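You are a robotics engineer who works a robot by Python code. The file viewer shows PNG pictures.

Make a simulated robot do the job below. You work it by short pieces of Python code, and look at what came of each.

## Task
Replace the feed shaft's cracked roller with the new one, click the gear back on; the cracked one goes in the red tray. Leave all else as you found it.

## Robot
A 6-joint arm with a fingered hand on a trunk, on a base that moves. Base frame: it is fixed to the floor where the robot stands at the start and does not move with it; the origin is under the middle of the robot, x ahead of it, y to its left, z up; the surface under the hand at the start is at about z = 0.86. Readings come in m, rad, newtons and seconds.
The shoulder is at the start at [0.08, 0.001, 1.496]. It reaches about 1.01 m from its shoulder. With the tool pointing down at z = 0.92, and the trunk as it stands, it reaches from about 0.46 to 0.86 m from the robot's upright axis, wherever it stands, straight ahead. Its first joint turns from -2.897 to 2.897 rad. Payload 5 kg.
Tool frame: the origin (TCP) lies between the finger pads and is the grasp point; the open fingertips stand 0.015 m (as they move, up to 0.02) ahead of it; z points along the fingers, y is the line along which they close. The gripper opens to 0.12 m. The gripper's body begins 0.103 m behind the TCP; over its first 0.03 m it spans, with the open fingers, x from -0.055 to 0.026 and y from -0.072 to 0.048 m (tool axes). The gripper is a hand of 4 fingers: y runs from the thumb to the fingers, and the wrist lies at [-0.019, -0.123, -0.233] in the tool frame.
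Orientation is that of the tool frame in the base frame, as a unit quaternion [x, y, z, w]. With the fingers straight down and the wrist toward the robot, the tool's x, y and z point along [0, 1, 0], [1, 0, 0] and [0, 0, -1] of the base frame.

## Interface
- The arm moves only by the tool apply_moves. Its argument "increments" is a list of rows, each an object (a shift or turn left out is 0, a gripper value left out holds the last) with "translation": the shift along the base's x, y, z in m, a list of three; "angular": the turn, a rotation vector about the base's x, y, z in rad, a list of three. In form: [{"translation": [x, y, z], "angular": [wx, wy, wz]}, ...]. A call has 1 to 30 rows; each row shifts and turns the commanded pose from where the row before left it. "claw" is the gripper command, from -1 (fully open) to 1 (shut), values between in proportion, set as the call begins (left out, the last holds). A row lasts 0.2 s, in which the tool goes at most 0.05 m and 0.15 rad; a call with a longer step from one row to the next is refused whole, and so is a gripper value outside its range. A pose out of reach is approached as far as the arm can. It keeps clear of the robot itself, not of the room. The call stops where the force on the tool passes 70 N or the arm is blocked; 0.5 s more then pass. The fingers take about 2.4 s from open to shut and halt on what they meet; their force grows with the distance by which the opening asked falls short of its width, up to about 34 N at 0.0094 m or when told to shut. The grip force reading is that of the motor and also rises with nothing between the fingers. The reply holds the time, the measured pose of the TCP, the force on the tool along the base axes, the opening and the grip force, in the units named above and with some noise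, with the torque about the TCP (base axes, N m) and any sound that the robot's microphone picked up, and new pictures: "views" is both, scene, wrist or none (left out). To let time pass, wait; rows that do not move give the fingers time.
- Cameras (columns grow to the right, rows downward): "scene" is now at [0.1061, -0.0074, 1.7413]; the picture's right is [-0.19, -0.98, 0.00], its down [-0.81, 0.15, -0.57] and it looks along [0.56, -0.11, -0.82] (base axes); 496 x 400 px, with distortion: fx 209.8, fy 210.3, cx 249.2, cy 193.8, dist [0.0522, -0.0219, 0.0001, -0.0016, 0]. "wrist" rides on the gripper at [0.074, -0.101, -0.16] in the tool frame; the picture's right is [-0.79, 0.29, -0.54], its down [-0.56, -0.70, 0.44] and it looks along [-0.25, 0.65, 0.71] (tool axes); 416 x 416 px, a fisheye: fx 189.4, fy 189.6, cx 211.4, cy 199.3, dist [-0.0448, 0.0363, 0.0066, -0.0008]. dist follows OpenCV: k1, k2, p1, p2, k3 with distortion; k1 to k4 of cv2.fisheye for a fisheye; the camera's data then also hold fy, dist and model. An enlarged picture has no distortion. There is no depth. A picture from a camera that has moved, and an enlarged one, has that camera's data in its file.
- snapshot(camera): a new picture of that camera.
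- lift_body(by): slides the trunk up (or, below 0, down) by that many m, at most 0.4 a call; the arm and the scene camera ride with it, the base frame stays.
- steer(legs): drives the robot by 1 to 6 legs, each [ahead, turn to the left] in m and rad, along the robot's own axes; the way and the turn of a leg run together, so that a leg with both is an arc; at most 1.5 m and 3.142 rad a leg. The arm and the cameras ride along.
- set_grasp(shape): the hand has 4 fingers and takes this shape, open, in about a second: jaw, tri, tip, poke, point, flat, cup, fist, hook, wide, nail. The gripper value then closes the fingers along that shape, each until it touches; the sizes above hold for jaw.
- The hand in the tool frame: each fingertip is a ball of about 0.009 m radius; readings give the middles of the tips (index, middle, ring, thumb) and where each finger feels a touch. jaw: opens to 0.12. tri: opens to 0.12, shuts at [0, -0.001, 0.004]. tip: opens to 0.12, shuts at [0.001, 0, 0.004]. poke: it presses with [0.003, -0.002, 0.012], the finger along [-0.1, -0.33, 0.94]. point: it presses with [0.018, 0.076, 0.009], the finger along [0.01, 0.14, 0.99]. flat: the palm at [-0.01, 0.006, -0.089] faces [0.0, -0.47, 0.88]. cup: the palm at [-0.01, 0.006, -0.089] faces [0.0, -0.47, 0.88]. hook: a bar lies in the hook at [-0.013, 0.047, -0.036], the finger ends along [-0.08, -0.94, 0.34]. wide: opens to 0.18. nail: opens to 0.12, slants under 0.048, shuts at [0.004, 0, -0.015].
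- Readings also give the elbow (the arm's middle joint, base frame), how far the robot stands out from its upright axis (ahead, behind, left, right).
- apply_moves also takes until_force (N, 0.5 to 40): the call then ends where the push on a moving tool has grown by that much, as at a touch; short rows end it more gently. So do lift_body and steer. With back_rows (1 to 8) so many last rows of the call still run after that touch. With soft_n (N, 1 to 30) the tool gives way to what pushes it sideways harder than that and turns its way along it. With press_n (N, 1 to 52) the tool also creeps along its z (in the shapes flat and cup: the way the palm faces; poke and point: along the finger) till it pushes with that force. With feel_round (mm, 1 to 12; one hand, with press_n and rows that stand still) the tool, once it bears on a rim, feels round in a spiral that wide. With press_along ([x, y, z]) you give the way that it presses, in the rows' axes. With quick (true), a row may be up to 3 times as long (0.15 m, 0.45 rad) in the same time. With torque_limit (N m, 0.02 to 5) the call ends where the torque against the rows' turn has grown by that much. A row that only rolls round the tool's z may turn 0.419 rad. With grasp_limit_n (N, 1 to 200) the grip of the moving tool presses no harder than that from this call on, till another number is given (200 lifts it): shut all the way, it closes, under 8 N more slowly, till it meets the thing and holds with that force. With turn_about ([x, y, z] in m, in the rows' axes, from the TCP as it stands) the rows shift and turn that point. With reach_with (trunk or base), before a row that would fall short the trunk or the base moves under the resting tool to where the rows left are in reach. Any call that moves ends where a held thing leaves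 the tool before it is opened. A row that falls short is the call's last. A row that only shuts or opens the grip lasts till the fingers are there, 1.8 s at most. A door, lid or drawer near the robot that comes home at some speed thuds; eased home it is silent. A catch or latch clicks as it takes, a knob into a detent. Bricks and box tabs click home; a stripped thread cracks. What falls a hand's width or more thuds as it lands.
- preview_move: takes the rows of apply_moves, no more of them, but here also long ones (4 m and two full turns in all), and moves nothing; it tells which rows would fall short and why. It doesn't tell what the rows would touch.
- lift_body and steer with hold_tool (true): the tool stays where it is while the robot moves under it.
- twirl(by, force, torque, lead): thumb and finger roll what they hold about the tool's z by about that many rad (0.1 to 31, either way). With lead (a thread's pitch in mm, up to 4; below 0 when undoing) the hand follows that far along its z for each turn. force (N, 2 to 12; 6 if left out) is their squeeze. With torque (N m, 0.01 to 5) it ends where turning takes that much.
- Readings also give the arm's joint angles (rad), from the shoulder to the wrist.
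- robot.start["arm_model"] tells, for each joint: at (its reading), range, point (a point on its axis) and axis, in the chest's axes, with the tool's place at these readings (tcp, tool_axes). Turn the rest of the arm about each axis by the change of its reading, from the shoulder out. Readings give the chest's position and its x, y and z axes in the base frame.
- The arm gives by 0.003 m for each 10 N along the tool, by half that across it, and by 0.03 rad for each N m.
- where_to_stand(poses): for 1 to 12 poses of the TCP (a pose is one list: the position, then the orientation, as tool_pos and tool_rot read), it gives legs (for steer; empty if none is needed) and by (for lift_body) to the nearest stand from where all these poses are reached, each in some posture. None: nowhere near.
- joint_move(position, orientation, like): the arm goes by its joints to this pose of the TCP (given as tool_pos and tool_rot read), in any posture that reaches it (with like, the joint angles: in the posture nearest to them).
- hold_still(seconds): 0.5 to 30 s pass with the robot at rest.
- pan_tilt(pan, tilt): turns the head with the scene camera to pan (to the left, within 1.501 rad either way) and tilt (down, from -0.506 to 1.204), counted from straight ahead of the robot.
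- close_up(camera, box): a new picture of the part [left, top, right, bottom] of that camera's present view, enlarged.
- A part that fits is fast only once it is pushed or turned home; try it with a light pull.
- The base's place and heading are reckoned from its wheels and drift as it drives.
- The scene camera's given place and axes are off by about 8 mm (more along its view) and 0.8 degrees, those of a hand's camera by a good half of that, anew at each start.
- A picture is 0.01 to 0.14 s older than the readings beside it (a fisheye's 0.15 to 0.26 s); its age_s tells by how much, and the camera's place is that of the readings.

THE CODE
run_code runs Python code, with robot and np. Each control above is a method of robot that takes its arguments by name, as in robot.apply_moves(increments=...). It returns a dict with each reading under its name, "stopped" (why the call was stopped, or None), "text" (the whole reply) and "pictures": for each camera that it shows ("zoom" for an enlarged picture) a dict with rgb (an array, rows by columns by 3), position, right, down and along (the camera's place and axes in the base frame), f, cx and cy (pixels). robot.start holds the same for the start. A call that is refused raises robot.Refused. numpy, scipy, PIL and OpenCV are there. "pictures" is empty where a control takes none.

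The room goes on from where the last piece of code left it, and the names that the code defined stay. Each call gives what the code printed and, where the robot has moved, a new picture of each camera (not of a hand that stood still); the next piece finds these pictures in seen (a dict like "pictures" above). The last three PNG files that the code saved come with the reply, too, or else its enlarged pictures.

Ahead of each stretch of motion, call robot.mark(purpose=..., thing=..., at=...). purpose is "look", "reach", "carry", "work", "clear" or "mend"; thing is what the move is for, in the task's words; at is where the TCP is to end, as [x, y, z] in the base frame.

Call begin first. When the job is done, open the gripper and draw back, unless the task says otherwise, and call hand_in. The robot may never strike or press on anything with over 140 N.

Request:
begin()

```text
The code runs in /workdir/runs/start0.
t: 0.0
tool_pos: [0.6692, -0.2477, 1.1552]
tool_rot: [0.707, 0.707, 0.0, 0.0]
contact_force: [-0.1, -0.6, -0.1]
wrist_torque: [0.0, -0.01, 0.01]
grip_width: 0.1198
gripper_force: 0.0
shape: jaw
fingertips: [[0.0086, 0.0679, 0.0041], [-0.0136, 0.069, 0.0048], [-0.036, 0.0697, 0.0005], [-0.0003, -0.0696, 0.0014]]
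joint angles: [0.534, 0.611, 0.0, 1.707, 0.316, -1.733, -0.384]
elbow: [0.31, -0.1332, 1.1838]
trunk travel left (down, up): [-0.775, 0.065]
robot x, y, heading: [-0.0014, -0.0027, 0.001]
stands out: [0.76, 0.296, 0.338, 0.338]
chest position: [-0.0001, 0.006, 1.4964]
chest axes: [[1.0, 0.0038, 0.0003], [-0.0038, 1.0, -0.004], [-0.0003, 0.004, 1.0]]
head pan, tilt: [-0.194, 0.962]
at 0 s; pictures: scene, wrist
```

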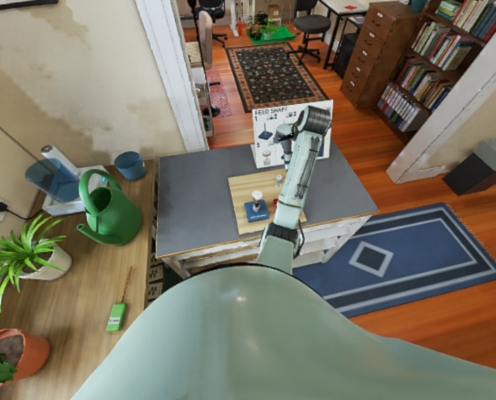

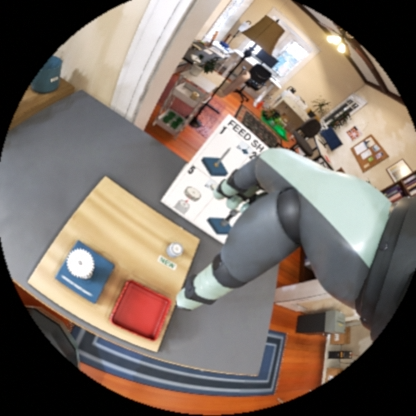

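```python
import numpy as np, cv2
from PIL import Image
print(robot.start.keys())
print(robot.start['arm_model'])
for k,v in robot.start['pictures'].items():
    print(k,{a:(b if a!='rgb' else b.shape) for a,b in v.items()})
def save(p,name,s=1):
    im=Image.fromarray(p['rgb'] if isinstance(p,dict) else p)
    if s!=1: im=im.resize((int(im.width*s),int(im.height*s)),Image.LANCZOS)
    im.save(name)
def info(p): return {a:(b if a!='rgb' else b.shape) for a,b in p.items()}
z1=robot.close_up(camera='scene',box=[220,160,310,240])['pictures']['zoom']; print(info(z1)); save(z1,'a.png')
z2=robot.close_up(camera='scene',box=[245,95,340,175])['pictures']['zoom']; print(info(z2)); save(z2,'b.png')
z3=robot.close_up(camera='wrist',box=[155,110,285,250])['pictures']['zoom']; print(info(z3)); save(z3,'c.png')
```

```text
dict_keys(['stopped', 'text', 't', 'tool_pos', 'tool_rot', 'contact_force', 'wrist_torque', 'grip_width', 'gripper_force', 'shape', 'fingertips', 'joint angles', 'elbow', 'trunk travel left (down, up)', 'robot x, y, heading', 'stands out', 'chest position', 'chest axes', 'head pan, tilt', 'pictures', 'arm_model'])
{'at': [0.53355, 0.61034, 0.0, 1.70728, 0.31521, -1.73381, -0.3831], 'range': [[-2.86234, 2.86234], [-1.15192, 2.16421], [0.0, 0.0], [0.03491, 2.56563], [-2.86234, 2.86234], [-2.00713, 2.00713], [-3.00197, 3.00197]], 'point': [[0.0804, -0.0064, 0.1045], [0.0804, -0.0059, -0.0005], [0.1406, -0.0411, -0.1007], [0.3085, -0.1395, -0.3125], [0.3999, -0.1937, -0.2673], [0.546, -0.2806, -0.1107], [0.5881, -0.2804, -0.1666]], 'axis': [[-0.0003, 0.004, -1.0], [-0.5086, -0.861, -0.0033], [0.0, 0.0, 0.0], [-0.5086, -0.861, -0.0033], [0.6321, -0.376, 0.6776], [-0.3023, -0.9248, -0.2311], [0.6015, 0.003, -0.7989]], 'slides': [False, False, False, False, False, False,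 False], 'tcp': [0.6689, -0.26, -0.3436], 'tool_axes': [[0.004, 1.0, 0.0067], [1.0, -0.004, -0.0004], [-0.0004, 0.0067, -1.0]]}
scene {'position': array([ 0.1061, -0.0074,  1.7413]), 'right': array([-0.188 , -0.9822,  0.0038]), 'down': array([-0.8053,  0.1519, -0.5731]), 'along': array([ 0.5623, -0.1109, -0.8195]), 'f': 209.8, 'cx': 249.2, 'cy': 193.8, 'fy': 210.3, 'dist': array([ 0.0522, -0.0219,  0.0001, -0.0016,  0.    ]), 'model': 'radial', 'age_s': 0.033, 'rgb': (400, 496, 3)}
wrist {'position': array([ 0.5696, -0.1747,  1.3142]), 'right': array([ 0.2881, -0.7883,  0.5437]), 'down': array([-0.7003, -0.5607, -0.4418]), 'along': array([ 0.6531, -0.2534, -0.7136]), 'f': 189.4, 'cx': 211.4, 'cy': 199.3, 'fy': 189.6, 'dist': array([-0.0448,  0.0363,  0.0066, -0.0008]), 'model': 'fisheye', 'age_s': 0.184, 'rgb': (416, 416, 3)}
{'position': array([ 0.1061, -0.0074,  1.7413]), 'right': array([-0.188 , -0.9822,  0.0038]), 'down': array([-0.8053,  0.1519, -0.5731]), 'along': array([ 0.5623, -0.1109, -0.8195]), 'f': 1037.7, 'cx': 169.9, 'cy': 166.6, 'age_s': 0.033, 'rgb': (394, 496, 3)}
{'position': array([ 0.1061, -0.0074,  1.7413]), 'right': array([-0.188 , -0.9822,  0.0038]), 'down': array([-0.8053,  0.1519, -0.5731]), 'along': array([ 0.5623, -0.1109, -0.8195]), 'f': 1048.8, 'cx': 33.0, 'cy': 487.4, 'age_s': 0.033, 'rgb': (394, 496, 3)}
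{'position': array([ 0.5696, -0.1747,  1.3142]), 'right': array([ 0.2881, -0.7883,  0.5437]), 'down': array([-0.7003, -0.5607, -0.4418]), 'along': array([ 0.6531, -0.2534, -0.7136]), 'f': 495.0, 'cx': 179.3, 'cy': 271.2, 'age_s': 0.184, 'rgb': (416, 416, 3)}
at 0 s; pictures: a.png, b.png, c.png
```

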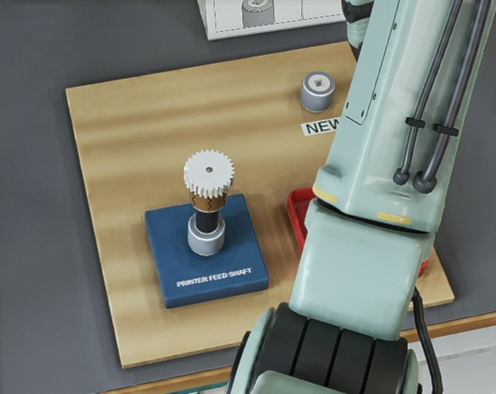

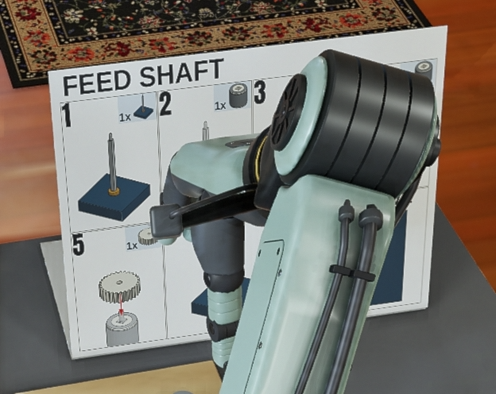

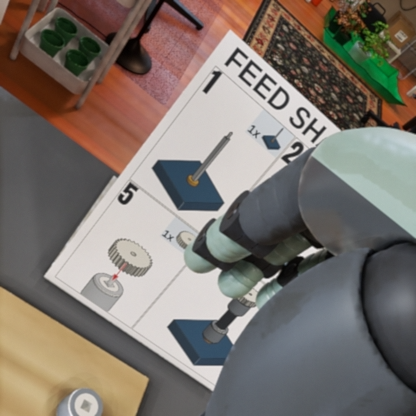

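```python
z1=robot.close_up(camera='scene',box=[240,184,274,224])['pictures']['zoom']; print(info(z1)); save(z1,'a.png',2)
z2=robot.close_up(camera='wrist',box=[50,235,120,305])['pictures']['zoom']; print(info(z2)); save(z2,'b.png',2)
z3=robot.close_up(camera='wrist',box=[140,220,210,290])['pictures']['zoom']; print(info(z3)); save(z3,'c.png',2)
```

```text
{'position': array([ 0.1061, -0.0074,  1.7413]), 'right': array([-0.188 , -0.9822,  0.0038]), 'down': array([-0.8053,  0.1519, -0.5731]), 'along': array([ 0.5623, -0.1109, -0.8195]), 'f': 2073.3, 'cx': 171.0, 'cy': 96.6, 'age_s': 0.033, 'rgb': (394, 496, 3)}
{'position': array([ 0.5696, -0.1747,  1.3142]), 'right': array([ 0.2881, -0.7883,  0.5437]), 'down': array([-0.7003, -0.5607, -0.4418]), 'along': array([ 0.6531, -0.2534, -0.7136]), 'f': 505.5, 'cx': 687.2, 'cy': -70.1, 'age_s': 0.184, 'rgb': (416, 416, 3)}
{'position': array([ 0.5696, -0.1747,  1.3142]), 'right': array([ 0.2881, -0.7883,  0.5437]), 'down': array([-0.7003, -0.5607, -0.4418]), 'along': array([ 0.6531, -0.2534, -0.7136]), 'f': 932.0, 'cx': 415.5, 'cy': -102.6, 'age_s': 0.184, 'rgb': (416, 416, 3)}
at 0 s; pictures: a.png, b.png, c.png
```

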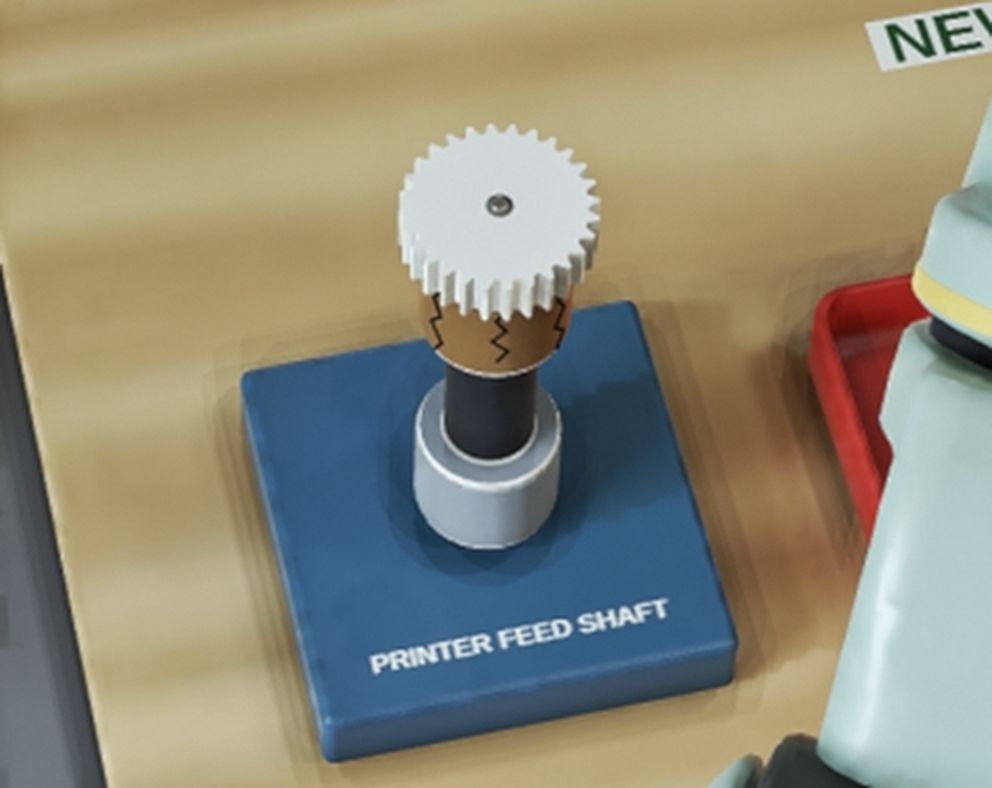

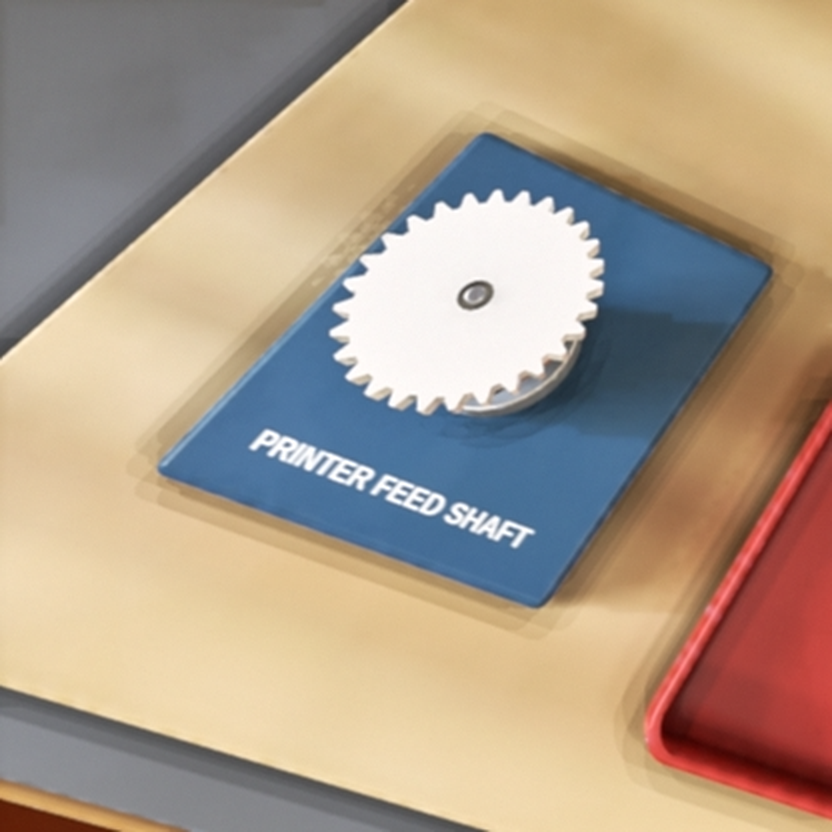

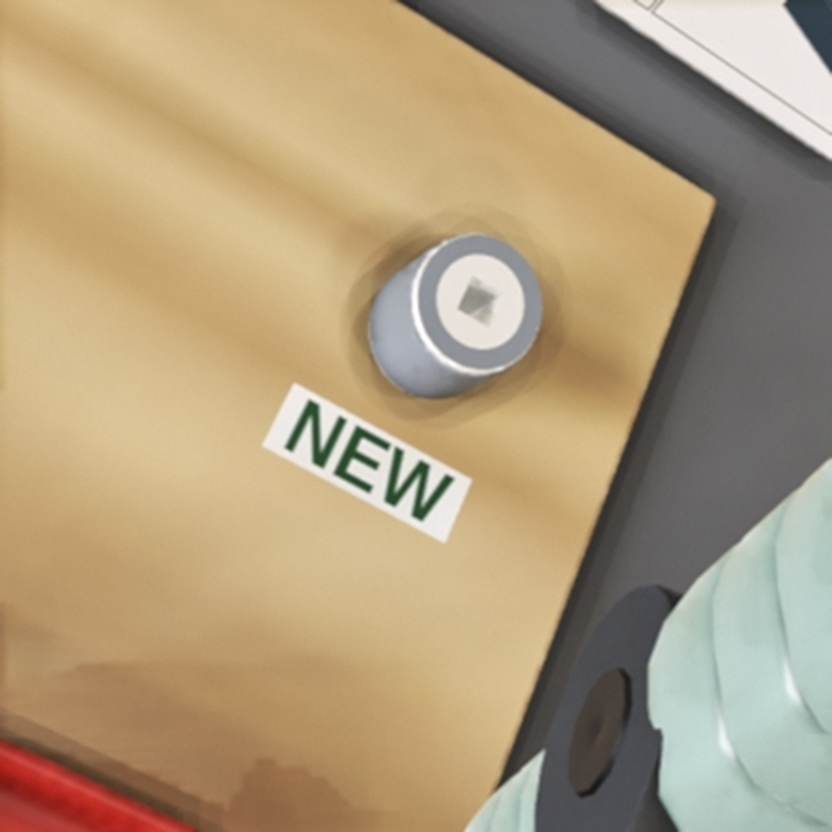

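```python
from scipy.spatial.transform import Rotation as R
def ray(p,u,v):
    if p.get('model')=='fisheye':
        K=np.array([[p['f'],0,p['cx']],[0,p['fy'],p['cy']],[0,0,1]])
        x,y=cv2.fisheye.undistortPoints(np.array([[[u,v]]],float),K,np.array(p['dist'],float))[0,0]
    elif p.get('model')=='radial':
        K=np.array([[p['f'],0,p['cx']],[0,p['fy'],p['cy']],[0,0,1]])
        x,y=cv2.undistortPoints(np.array([[[u,v]]],float),K,np.array(p['dist'],float))[0,0]
    else:
        x=(u-p['cx'])/p['f'];y=(v-p['cy'])/p['f']
    d=p['right']*x+p['down']*y+p['along']
    return np.array(p['position']),d/np.linalg.norm(d)
def proj(p,X):
    d=np.array(X)-p['position']; x,y,z=d@p['right'],d@p['down'],d@p['along']
    if p.get('model')=='fisheye':
        r=np.hypot(x,y);th=np.arctan2(r,z);k=p['dist']
        t=th*(1+k[0]*th**2+k[1]*th**4+k[2]*th**6+k[3]*th**8)
        return np.array([p['cx']+p['f']*t*x/r,p['cy']+p['fy']*t*y/r])
    if p.get('model')=='radial':
        K=np.array([[p['f'],0,p['cx']],[0,p['fy'],p['cy']],[0,0,1]])
        return cv2.projectPoints(np.array([[x,y,z]]),np.zeros(3),np.zeros(3),K,np.array(p['dist'],float))[0][0,0]
    return np.array([p['cx']+p['f']*x/z,p['cy']+p['f']*y/z])
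def tri(*rs):
    A=np.zeros((3,3));b=np.zeros(3)
    for o,d in rs:
        M=np.eye(3)-np.outer(d,d);A+=M;b+=M@o
    X=np.linalg.solve(A,b)
    return X,[np.linalg.norm(np.cross(X-o,d)) for o,d in rs]
def onz(r,z):
    o,d=r;return o+d*(z-o[2])/d[2]
np.set_printoptions(precision=4,suppress=True)
S1,W1,W2=z1,z2,z3
h=lambda p,u,v,s=2: ray(p,(u+.5)/s-.5,(v+.5)/s-.5)
print('tip',tri(h(S1,499,204),h(W1,476,294)))
for a,b in [((243,376),(485,132)),((635,302),(772,268)),((736,645),(540,605)),((326,725),(159,467))]:
    print('corner',tri(h(S1,*a),h(W1,*b)))
S2=robot.close_up(camera='scene',box=[264,166,298,193])['pictures']['zoom']; print(info(S2)); save(S2,'a.png',2)
W3=robot.close_up(camera='wrist',box=[20,170,210,360])['pictures']['zoom']; print(info(W3)); save(W3,'b.png',2)
S3=robot.close_up(camera='scene',box=[220,160,310,240])['pictures']['zoom']; save(S3,'c.png',2)
```

```text
tip (array([ 0.5885, -0.1339,  1.0275]), [np.float64(0.0022250652563509), np.float64(0.002225065256350892)])
corner (array([ 0.6346, -0.0857,  0.9036]), [np.float64(0.002115584430506544), np.float64(0.0021155844305067047)])
corner (array([ 0.6348, -0.1806,  0.9081]), [np.float64(0.0030530256515016742), np.float64(0.003053025651501643)])
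corner (array([ 0.5408, -0.1822,  0.9046]), [np.float64(0.0034275121174970535), np.float64(0.0034275121174969837)])
corner (array([ 0.5396, -0.0871,  0.9027]), [np.float64(0.002951141781789569), np.float64(0.0029511417817893923)])
{'position': array([ 0.1061, -0.0074,  1.7413]), 'right': array([-0.188 , -0.9822,  0.0038]), 'down': array([-0.8053,  0.1519, -0.5731]), 'along': array([ 0.5623, -0.1109, -0.8195]), 'f': 3072.1, 'cx': -216.9, 'cy': 405.8, 'age_s': 0.033, 'rgb': (394, 496, 3)}
{'position': array([ 0.5696, -0.1747,  1.3142]), 'right': array([ 0.2881, -0.7883,  0.5437]), 'down': array([-0.7003, -0.5607, -0.4418]), 'along': array([ 0.6531, -0.2534, -0.7136]), 'f': 173.9, 'cx': 372.7, 'cy': 42.9, 'age_s': 0.184, 'rgb': (416, 416, 3)}
at 0 s; pictures: a.png, b.png, c.png
```

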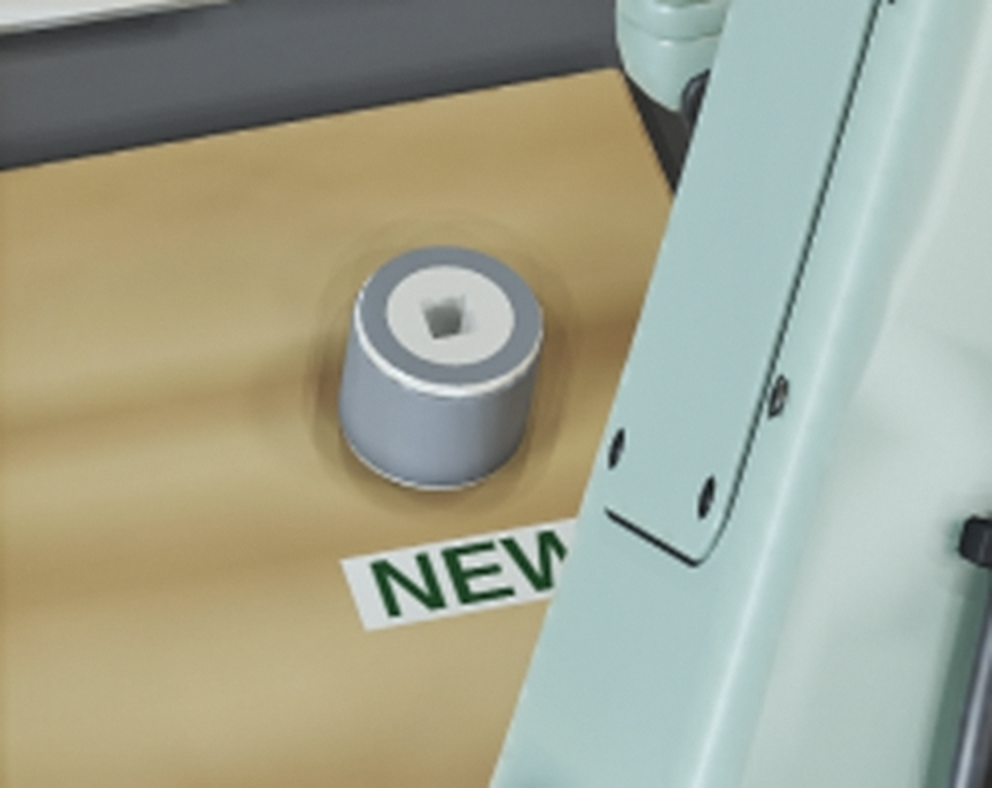

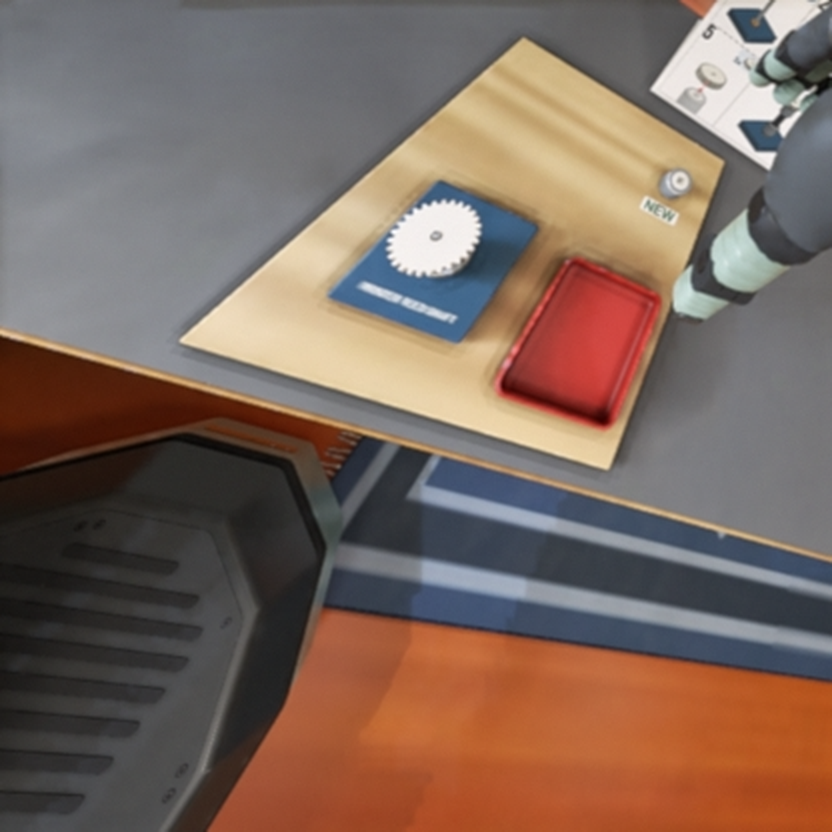

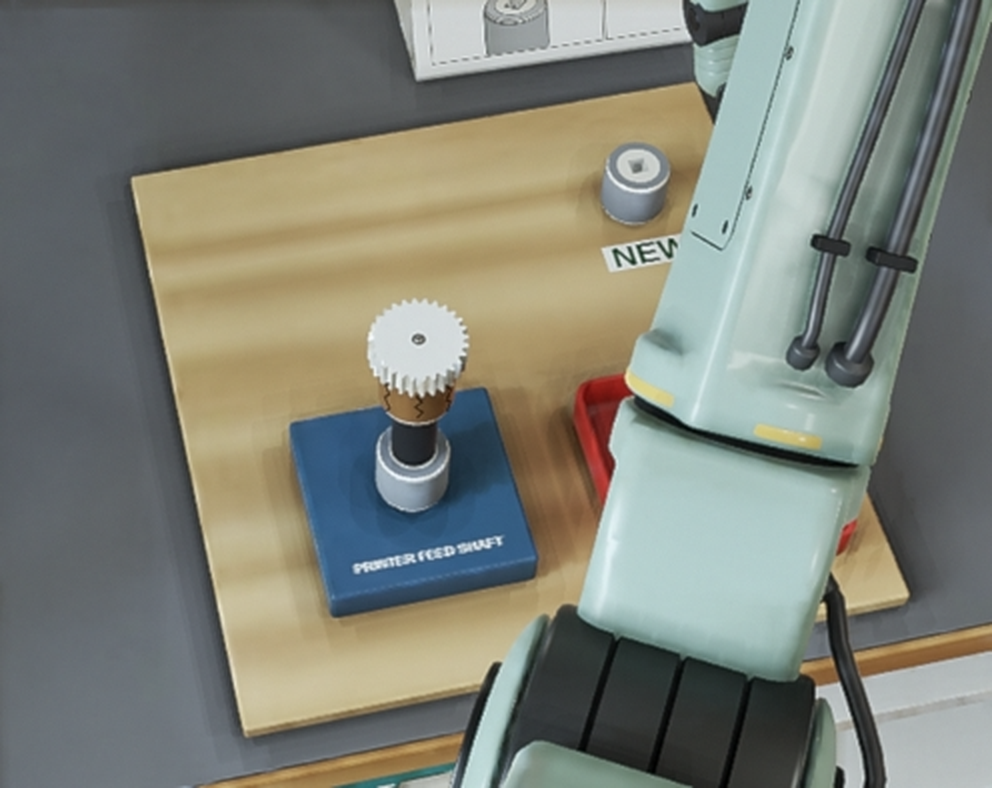

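```python
print('new top',tri(h(S2,450,315),h(W2,479,301)))
print('board corners')
for a,b in [((132,178),(526,38)),((245,733),(181,341)),((909,595),(610,468)),((696,84),(724,161))]:
    print(tri(h(S3,*a),h(W3,*b)))
print('label',tri(h(S2,341,560),h(W2,295,383)),tri(h(S2,366,630),h(W2,263,445)))
print('base bottom',[onz(h(S1,*a),0.885) for a in [(329,762),(733,683)]])
for z in (0.88,0.90):
  print('tray',[onz(h(W3,*a),z) for a in [(570,255),(665,292),(612,428),(495,390)]])
# gear dia
for a in [(398,212),(600,205)]: print(onz(h(S1,*a),1.0275))
for a in [(356,315),(543,315)]: print(onz(h(S2,*a),0.915))
# heights along the near side of the stack
c=np.array([0.5885,-0.1339])
def zat(r,xy):
    o,d=r; t=((xy-o[:2])@d[:2])/(d[:2]@d[:2]); return o+t*d
dirn=(c-S1['position'][:2]);dirn/=np.linalg.norm(dirn)
for name,pix,rad in [('gear top',(490,288),.021),('gear bot',(490,319),.021),('crack bot',(495,375),.017),('spacer bot',(490,460),.010),('low top',(488,490),.017),('low bot',(485,547),.017)]:
    print(name,zat(h(S1,*pix),c-dirn*rad))
```

```text
new top (array([ 0.7373, -0.2827,  0.9293]), [np.float64(0.0025288401868233164), np.float64(0.002528840186823266)])
board corners
(array([ 0.8176, -0.0337,  0.8796]), [np.float64(9.375802590843918e-05), np.float64(9.375802590820717e-05)])
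(array([ 0.4938, -0.0383,  0.8793]), [np.float64(0.0035392897218469847), np.float64(0.003539289721847144)])
(array([ 0.4997, -0.3504,  0.8836]), [np.float64(0.004245247325650419), np.float64(0.004245247325650524)])
(array([ 0.8073, -0.3369,  0.9017]), [np.float64(0.0033190572768514895), np.float64(0.003319057276851494)])
label (array([ 0.7137, -0.2611,  0.8963]), [np.float64(0.002249180786460584), np.float64(0.0022491807864605346)]) (array([ 0.6994, -0.2617,  0.8947]), [np.float64(0.002419553303541811), np.float64(0.002419553303541775)])
base bottom [array([ 0.5376, -0.0902,  0.885 ]), array([ 0.5402, -0.1865,  0.885 ])]
tray [array([ 0.6301, -0.2204,  0.88  ]), array([ 0.6374, -0.333 ,  0.88  ]), array([ 0.5229, -0.3349,  0.88  ]), array([ 0.5212, -0.2254,  0.88  ])]
tray [array([ 0.6274, -0.2183,  0.9   ]), array([ 0.6343, -0.3258,  0.9   ]), array([ 0.5251, -0.3276,  0.9   ]), array([ 0.5234, -0.2231,  0.9   ])]
[ 0.5891 -0.1145  1.0275]
[ 0.583  -0.1565  1.0275]
[ 0.7513 -0.2741  0.915 ]
[ 0.7453 -0.3061  0.915 ]
gear top [ 0.5679 -0.1298  1.0259]
gear bot [ 0.5678 -0.1301  1.0142]
crack bot [ 0.5712 -0.1329  0.9864]
spacer bot [ 0.5779 -0.1348  0.9397]
low top [ 0.5711 -0.133   0.9382]
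low bot [ 0.5711 -0.1331  0.9127]
at 0 s; pictures: none, as the robot has not moved
```

```python
last=robot.start
LOG=[]
def keep(r,show=True):
    global last
    last=r; LOG.append(r)
    if show: print(r['text'])
    return r
def P(): return np.array(last['tool_pos'],float)
def Q(): return R.from_quat(last['tool_rot'])
R0=R.from_matrix(np.array([[0,1,0],[1,0,0],[0,0,-1.]]).T)
def yawR(deg): return R.from_rotvec([0,0,np.radians(deg)])*R0
def path_rows(pts,rot=None,vmax=0.035,blend=0.03,start=None,q0=None,rot_span=(0,1),nmin=2):
    p0=P() if start is None else np.array(start)
    pts=[p0]+[np.array(p,float) for p in pts]
    dense=[pts[0]]
    for i in range(1,len(pts)-1):
        a,b,c=pts[i-1],pts[i],pts[i+1]
        r1=min(blend,np.linalg.norm(b-a)*.5); r2=min(blend,np.linalg.norm(c-b)*.5)
        s=b+(a-b)/np.linalg.norm(a-b)*r1; e=b+(c-b)/np.linalg.norm(c-b)*r2
        for t in np.linspace(0,1,12): dense.append((1-t)**2*s+2*t*(1-t)*b+t*t*e)
    dense.append(pts[-1]); dense=np.array(dense)
    L=np.r_[0,np.cumsum(np.linalg.norm(np.diff(dense,axis=0),axis=1)+1e-12)]
    rv=np.zeros(3) if rot is None else (rot*(Q() if q0 is None else q0).inv()).as_rotvec()
    n=int(max(nmin,np.ceil(1.5*L[-1]/vmax),np.ceil(1.6*np.linalg.norm(rv)/0.13/(rot_span[1]-rot_span[0]))))
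    n=min(n,30)
    t=np.linspace(0,1,n+1); s=3*t**2-2*t**3
    X=np.array([np.interp(s*L[-1],L,dense[:,k]) for k in range(3)]).T
    tt=np.clip((t-rot_span[0])/(rot_span[1]-rot_span[0]),0,1); f=3*tt**2-2*tt**3
    return [{'translation':(X[i+1]-X[i]).tolist(),'angular':(rv*(f[i+1]-f[i])).tolist()} for i in range(n)]
def claw_for(w): return float(np.clip(1-2*w/0.12,-1,1))
robot.mark(purpose='reach',thing='gear',at=[0.588,-0.134,1.015])
keep(robot.set_grasp(shape='tri'))
rows=path_rows([[0.588,-0.134,1.085]],R0)
print(robot.preview_move(increments=rows)['text'])
keep(robot.apply_moves(increments=rows,claw=claw_for(0.07),views='both'))
```

```text
t: 0.9
tool_pos: [0.6686, -0.2503, 1.1562]
tool_rot: [0.706, 0.708, 0.0, 0.0]
contact_force: [-0.4, -0.7, 0.0]
wrist_torque: [0.01, 0.01, -0.04]
grip_width: 0.1184
gripper_force: 0.1
shape: tri
fingertips: [[0.0116, 0.069, 0.0037], [-0.01, 0.0691, 0.0054], [-0.0336, -0.0082, -0.0635], [-0.0006, -0.0697, 0.0018]]
joint angles: [0.536, 0.611, 0.0, 1.71, 0.316, -1.737, -0.386]
elbow: [0.31, -0.1332, 1.1838]
trunk travel left (down, up): [-0.775, 0.065]
robot x, y, heading: [-0.0014, -0.0027, 0.003]
stands out: [0.759, 0.296, 0.338, 0.338]
chest position: [-0.0007, 0.0037, 1.4957]
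chest axes: [[1.0, 0.0059, 0.0002], [-0.0059, 1.0, -0.0028], [-0.0002, 0.0028, 1.0]]
head pan, tilt: [-0.194, 0.962]
every row is in reach
fingertips at the last pose, as now bent (base frame): [[0.657, -0.122, 1.079], [0.658, -0.144, 1.078], [0.581, -0.166, 1.147], [0.519, -0.133, 1.081]]
t: 3.3
tool_pos: [0.5892, -0.1331, 1.0845]
tool_rot: [0.706, 0.708, 0.0, 0.0]
contact_force: [-0.1, 0.0, -0.3]
wrist_torque: [0.01, 0.01, 0.01]
grip_width: 0.0704
gripper_force: 0.0
shape: tri
fingertips: [[0.012, 0.0438, 0.0053], [-0.0105, 0.0435, 0.005], [-0.0326, -0.008, -0.0663], [-0.0001, -0.0451, 0.0042]]
joint angles: [0.391, 0.26, 0.0, 2.059, 0.232, -1.707, -0.283]
elbow: [0.2102, -0.0544, 1.112]
joints allow a turn about the tool's z of: [1.396, -0.873]
trunk travel left (down, up): [-0.775, 0.065]
robot x, y, heading: [-0.0014, -0.0027, 0.003]
stands out: [0.672, 0.296, 0.338, 0.338]
chest position: [-0.0004, 0.0045, 1.4968]
chest axes: [[1.0, 0.0052, 0.0003], [-0.0052, 1.0, -0.0034], [-0.0003, 0.0034, 1.0]]
head pan, tilt: [-0.194, 0.962]
at 3 s; pictures: scene, wrist
```

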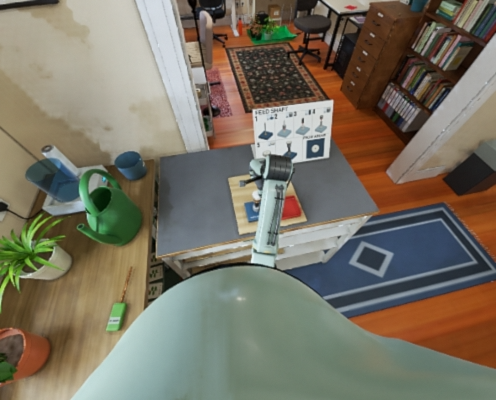

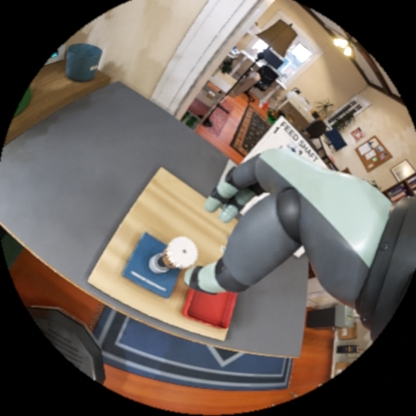

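```python
def zoom(cam,box,name=None,s=2):
    r=robot.close_up(camera=cam,box=[int(round(b)) for b in box]); p=r['pictures']['zoom']
    p['tool_pos']=P(); p['tool_rot']=Q()
    if name: save(p,name,s)
    return p
C1=zoom('scene',[250,97,336,166],'a.png')
W4=zoom('wrist',[145,222,215,292],'b.png')
W5=zoom('wrist',[80,160,250,330],'c.png')
print(info(W4),info(W5))
```

```text
{'position': array([ 0.4877, -0.0595,  1.2424]), 'right': array([ 0.2895, -0.7869,  0.5449]), 'down': array([-0.7002, -0.5622, -0.4401]), 'along': array([ 0.6527, -0.2541, -0.7138]), 'f': 933.5, 'cx': 387.7, 'cy': -112.8, 'age_s': 0.164, 'rgb': (416, 416, 3), 'tool_pos': array([ 0.5892, -0.1331,  1.0845]), 'tool_rot': Rotation.from_matrix(array([[-0.0028,  1.    ,  0.    ],
                            [ 1.    ,  0.0028,  0.    ],
                            [ 0.    ,  0.    , -1.    ]]))} {'position': array([ 0.4877, -0.0595,  1.2424]), 'right': array([ 0.2895, -0.7869,  0.5449]), 'down': array([-0.7002, -0.5622, -0.4401]), 'along': array([ 0.6527, -0.2541, -0.7138]), 'f': 316.4, 'cx': 335.9, 'cy': 81.7, 'age_s': 0.164, 'rgb': (416, 416, 3), 'tool_pos': array([ 0.5892, -0.1331,  1.0845]), 'tool_rot': Rotation.from_matrix(array([[-0.0028,  1.    ,  0.    ],
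                            [ 1.    ,  0.0028,  0.    ],
                            [ 0.    ,  0.    , -1.    ]]))}
at 3 s; pictures: a.png, b.png, c.png
```

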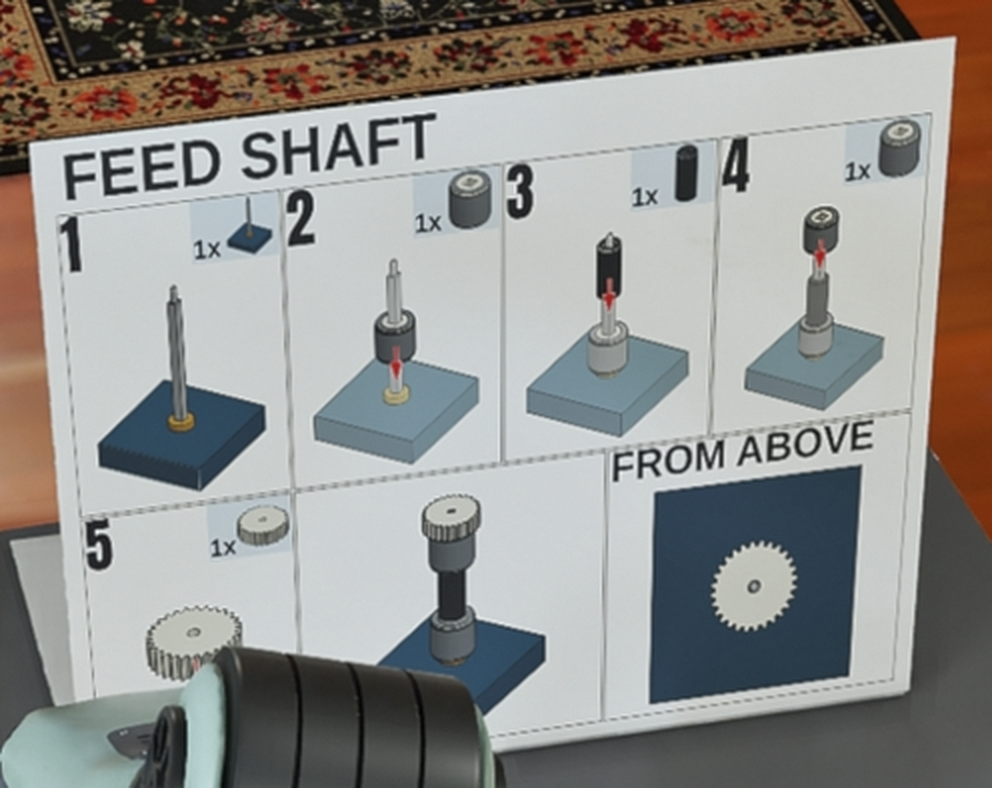

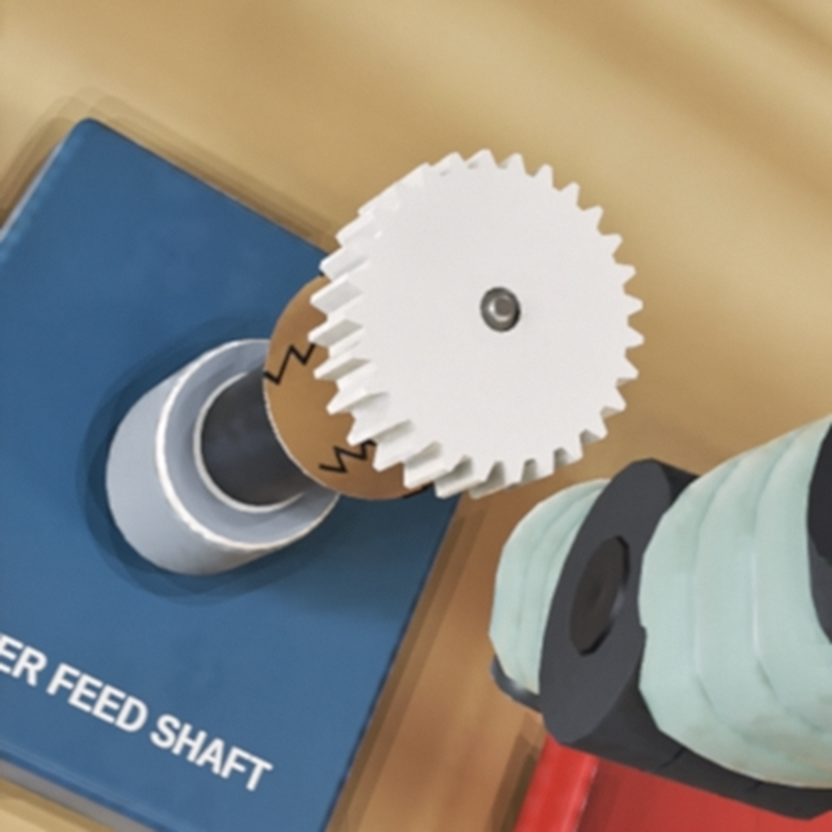

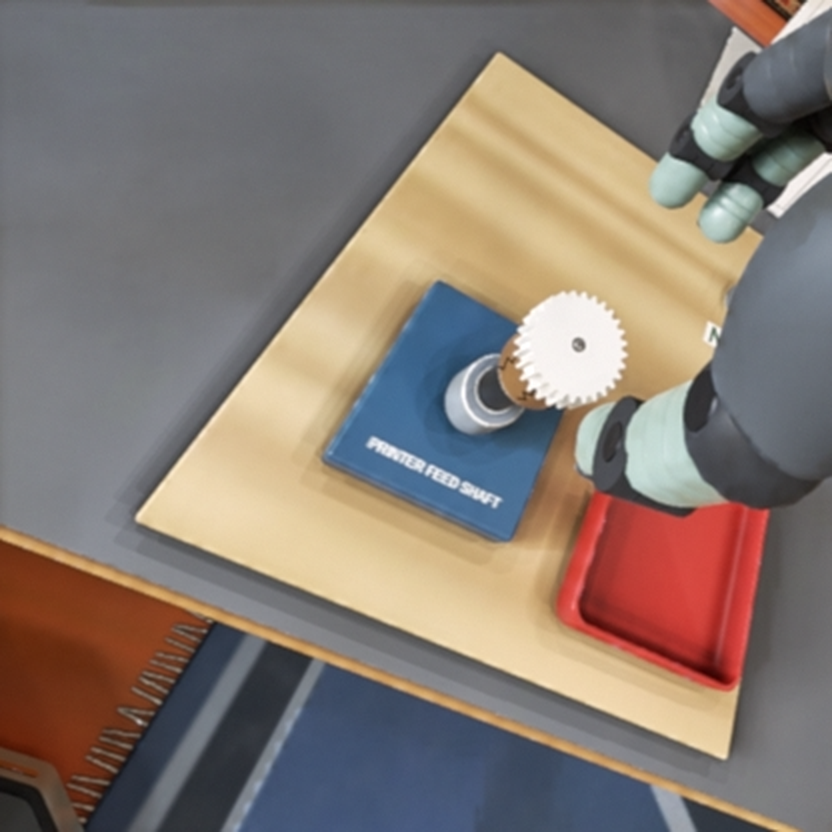

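```python
print('tip W1-W4',tri(h(W1,476,294),h(W4,502,308)))
print('tip all',tri(h(W1,476,294),h(W4,502,308),h(S1,499,204)))
print('corner FL',tri(h(W1,485,132),h(W4,87,119)),tri(h(W1,485,132),h(W5,438,282)))
print('corner NL',tri(h(W1,159,467),h(W5,325,458)))
print('corner NR',tri(h(W1,540,605),h(W5,511,539)))
print('board FL',tri(h(W3,526,38),h(W5,499,53)))
print('board NL',tri(h(W3,181,341),h(W5,137,518)))
print('board NR',tri(h(W3,610,468),h(W5,727,758)))
print('tray NL',tri(h(W3,497,387),h(W5,560,615)))
print('tray NR',tri(h(W3,610,426),h(W5,735,688)))
```

```text
tip W1-W4 (array([ 0.589 , -0.1315,  1.0184]), [np.float64(0.001548105188153114), np.float64(0.0015481051881532564)])
tip all (array([ 0.5885, -0.133 ,  1.0231]), [np.float64(0.002200703635197933), np.float64(0.003171970178776148), np.float64(0.003643087430466933)])
corner FL (array([ 0.6366, -0.0822,  0.8902]), [np.float64(0.0017815909288978946), np.float64(0.001781590928898007)]) (array([ 0.6365, -0.0821,  0.8888]), [np.float64(0.0021507243558791453), np.float64(0.0021507243558789553)])
corner NL (array([ 0.5383, -0.0826,  0.8886]), [np.float64(0.002063992990034007), np.float64(0.002063992990034031)])
corner NR (array([ 0.5401, -0.1798,  0.894 ]), [np.float64(0.001320369039816318), np.float64(0.001320369039816378)])
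board FL (array([ 0.8264, -0.0294,  0.8618]), [np.float64(0.0015720041729325436), np.float64(0.0015720041729325265)])
board NL (array([ 0.493 , -0.0334,  0.8715]), [np.float64(0.0013481523825189807), np.float64(0.0013481523825190093)])
board NR (array([ 0.4961, -0.3526,  0.8687]), [np.float64(0.0016125747055235156), np.float64(0.0016125747055234746)])
tray NL (array([ 0.5219, -0.2266,  0.8765]), [np.float64(0.0011079750470272785), np.float64(0.0011079750470272662)])
tray NR (array([ 0.5237, -0.3273,  0.8968]), [np.float64(0.002050016350628057), np.float64(0.0020500163506280023)])
at 3 s; pictures: none, as the robot has not moved
```

```python
for i in range(6):
    r=robot.snapshot(camera='wrist'); p=r['pictures']['wrist']
    print(r.get('tool_pos'),p['position'],p['along'],p['right'])
print(r.keys()); print(r['text'])
print({k:v for k,v in last.items() if k not in('pictures','text')})
print(info(last['pictures']['wrist']),info(last['pictures']['scene']))
```

```text
None [ 0.4877 -0.0595  1.2424] [ 0.6527 -0.2541 -0.7138] [ 0.2895 -0.7869  0.5449]
None [ 0.4877 -0.0595  1.2424] [ 0.6527 -0.2541 -0.7138] [ 0.2895 -0.7869  0.5449]
None [ 0.4877 -0.0595  1.2424] [ 0.6527 -0.2541 -0.7138] [ 0.2895 -0.7869  0.5449]
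None [ 0.4877 -0.0595  1.2424] [ 0.6527 -0.2541 -0.7138] [ 0.2895 -0.7869  0.5449]
None [ 0.4877 -0.0595  1.2424] [ 0.6527 -0.2541 -0.7138] [ 0.2895 -0.7869  0.5449]
None [ 0.4877 -0.0595  1.2424] [ 0.6527 -0.2541 -0.7138] [ 0.2895 -0.7869  0.5449]
dict_keys(['stopped', 'text', 'taken', 'pictures'])
taken
{'stopped': None, 't': 3.3, 'tool_pos': [0.5892, -0.1331, 1.0845], 'tool_rot': [0.706, 0.708, 0.0, 0.0], 'contact_force': [-0.1, 0.0, -0.3], 'wrist_torque': [0.01, 0.01, 0.01], 'grip_width': 0.0704, 'gripper_force': 0.0, 'shape': 'tri', 'fingertips': [[0.012, 0.0438, 0.0053], [-0.0105, 0.0435, 0.005], [-0.0326, -0.008, -0.0663], [-0.0001, -0.0451, 0.0042]], 'joint angles': [0.391, 0.26, 0.0, 2.059, 0.232, -1.707, -0.283], 'elbow': [0.2102, -0.0544, 1.112], "joints allow a turn about the tool's z of": [1.396, -0.873], 'trunk travel left (down, up)': [-0.775, 0.065], 'robot x, y, heading': [-0.0014, -0.0027, 0.003], 'stands out': [0.672, 0.296, 0.338, 0.338], 'chest position': [-0.0004, 0.0045, 1.4968], 'chest axes': [[1.0, 0.0052, 0.0003], [-0.0052, 1.0, -0.0034], [-0.0003, 0.0034, 1.0]], 'head pan, tilt': [-0.194, 0.962]}
{'position': array([ 0.4877, -0.0595,  1.2424]), 'right': array([ 0.2895, -0.7869,  0.5449]), 'down': array([-0.7002, -0.5622, -0.4401]), 'along': array([ 0.6527, -0.2541, -0.7138]), 'f': 189.4, 'cx': 211.4, 'cy': 199.3, 'fy': 189.6, 'dist': array([-0.0448,  0.0363,  0.0066, -0.0008]), 'model': 'fisheye', 'age_s': 0.164, 'rgb': (416, 416, 3)} {'position': array([ 0.1061, -0.0082,  1.7412]), 'right': array([-0.1866, -0.9824,  0.0033]), 'down': array([-0.8055,  0.1511, -0.573 ]), 'along': array([ 0.5625, -0.1096, -0.8195]), 'f': 209.8, 'cx': 249.2, 'cy': 193.8, 'fy': 210.3, 'dist': array([ 0.0522, -0.0219,  0.0001, -0.0016,  0.    ]), 'model': 'radial',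 'age_s': 0.046, 'rgb': (400, 496, 3)}
at 3 s; pictures: none, as the robot has not moved
```

```python
def projN(p,X):
    d=X-p['position']; x,y,z=d@p['right'],d@p['down'],d@p['along']
    if p.get('model')=='fisheye':
        r=np.hypot(x,y)+1e-12;th=np.arctan2(r,z);k=p['dist']
        t=th*(1+k[0]*th**2+k[1]*th**4+k[2]*th**6+k[3]*th**8)
        return np.stack([p['cx']+p['f']*t*x/r,p['cy']+p['fy']*t*y/r],-1)
    return np.stack([p['cx']+p['f']*x/z,p['cy']+p['f']*y/z],-1)
def ortho(p,c,z,half,res=0.0002):
    n=int(2*half/res); a=(np.arange(n)-n/2)*res
    X=np.stack([c[0]-a[:,None]+0*a[None,:],c[1]-a[None,:]+0*a[:,None],np.full((n,n),z)],-1)
    uv=projN(p,X).astype(np.float32)
    return cv2.remap(p['rgb'],uv[...,0],uv[...,1],cv2.INTER_CUBIC)
S4=zoom('scene',[220,160,310,240])
for c in [(0.82,-0.034),(0.495,-0.038),(0.54,-0.09)]:
    A=ortho(S3,c,0.875,0.025);B=ortho(S4,c,0.875,0.025)
    g=lambda a:cv2.cvtColor(a,cv2.COLOR_RGB2GRAY).astype(np.float32)
    Wm=np.eye(2,3,dtype=np.float32)
    cc,Wm=cv2.findTransformECC(g(A),g(B),Wm,cv2.MOTION_TRANSLATION)
    print(c,cc,'dx,dy mm',-Wm[1,2]*.2,-Wm[0,2]*.2)
save(S4,'a.png',2)
save(np.hstack([ortho(W1,(0.588,-0.133),1.018,0.03,0.00012),ortho(W4,(0.588,-0.133),1.018,0.03,0.00012),ortho(S1,(0.588,-0.133),1.018,0.03,0.00012)]),'b.png')
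```

```text
(0.82, -0.034) 0.9942671791282396 dx,dy mm -0.030519083 -0.14868876
(0.495, -0.038) 0.9957062556879965 dx,dy mm -0.039262976 -0.1214365
(0.54, -0.09) 0.9979386274936174 dx,dy mm -0.002283339 -0.13397099
at 3 s; pictures: a.png, b.png
```

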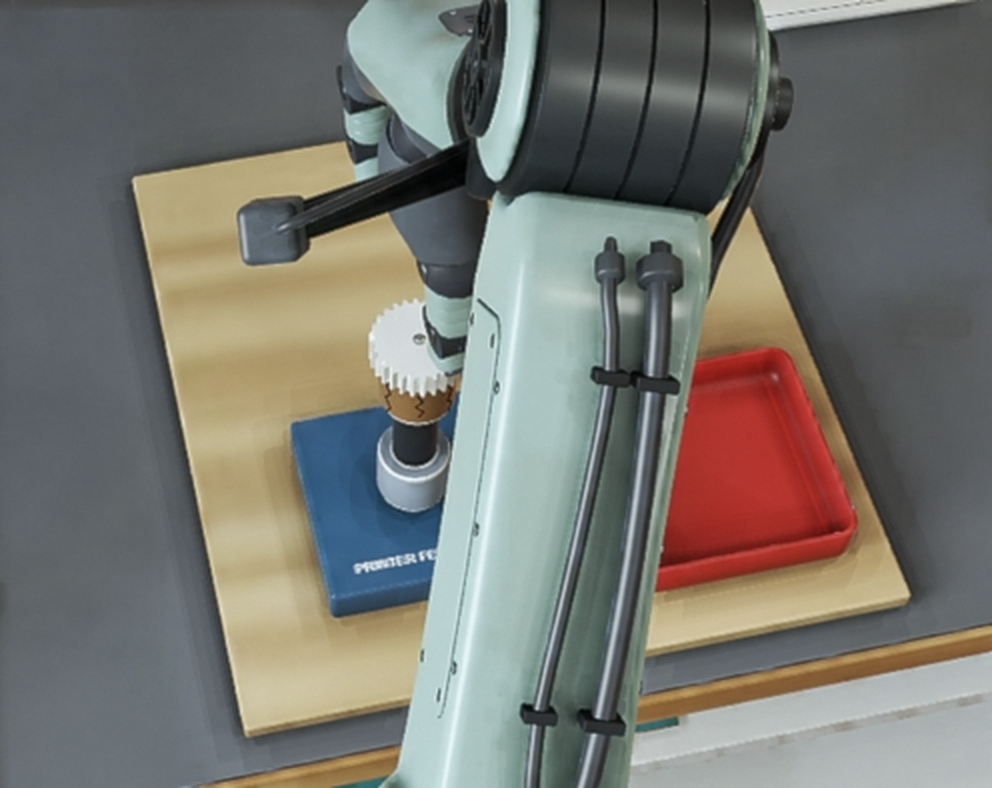

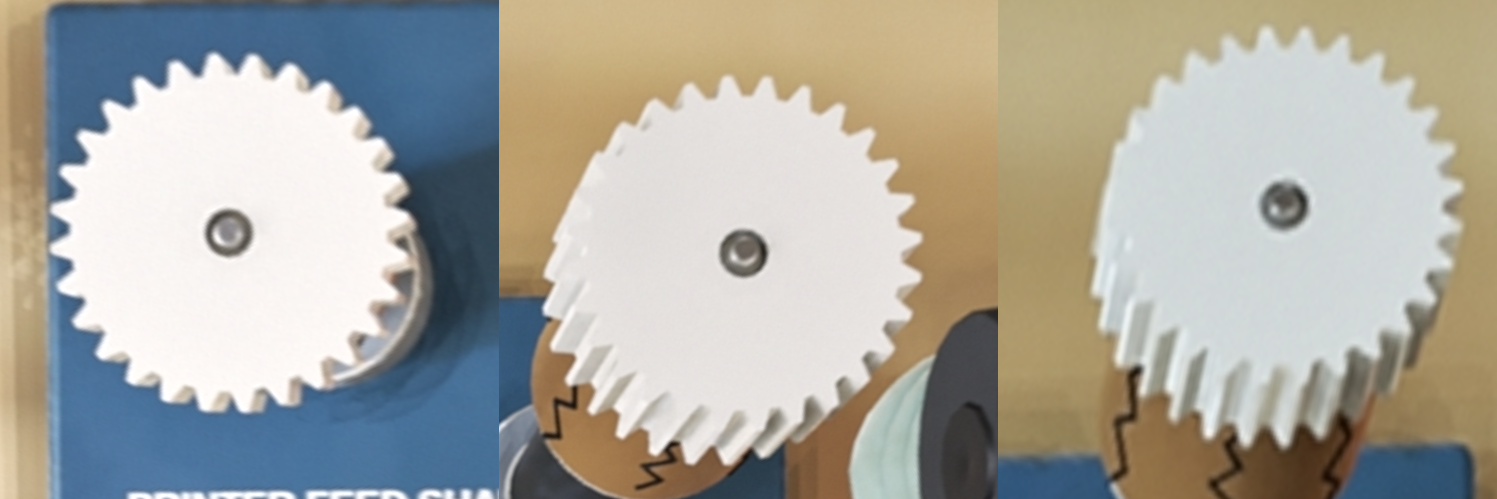

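```python
def tips_base(r=None):
    r=r or last
    return np.array(r['tool_pos'])+R.from_quat(r['tool_rot']).apply(np.array(r['fingertips']))
def ball_outline(p,C,rad):
    d=C-p['position'];D=np.linalg.norm(d);d/=D
    a=np.cross(d,[0,0,1]);a/=np.linalg.norm(a);b=np.cross(d,a)
    t=np.linspace(0,2*np.pi,60)
    return projN(p,C-d*rad*rad/D+(np.outer(np.cos(t),a)+np.outer(np.sin(t),b))*rad*np.sqrt(1-(rad/D)**2))
def draw(p,curves,name,s=2,pts=()):
    im=cv2.resize(p['rgb'],None,fx=s,fy=s,interpolation=cv2.INTER_CUBIC).copy()
    for c in curves:
        cv2.polylines(im,[np.round(((c+.5)*s-.5)*16).astype(np.int32)],False,(255,0,0),1,cv2.LINE_AA,4)
    for q in pts:
        cv2.drawMarker(im,tuple(np.round((q+.5)*s-.5).astype(int).tolist()),(0,0,255),cv2.MARKER_CROSS,12,1)
    Image.fromarray(im).save(name)
T=tips_base()
W6=zoom('wrist',[190,170,260,240]); draw(W6,[ball_outline(W6,t,0.009) for t in T],'a.png')
W7=zoom('wrist',[165,240,235,310]); draw(W7,[ball_outline(W7,t,0.009) for t in T],'b.png')
draw(S4,[ball_outline(S4,t,0.009) for t in T],'c.png')
```

```text
at 3 s; pictures: a.png, b.png, c.png
```

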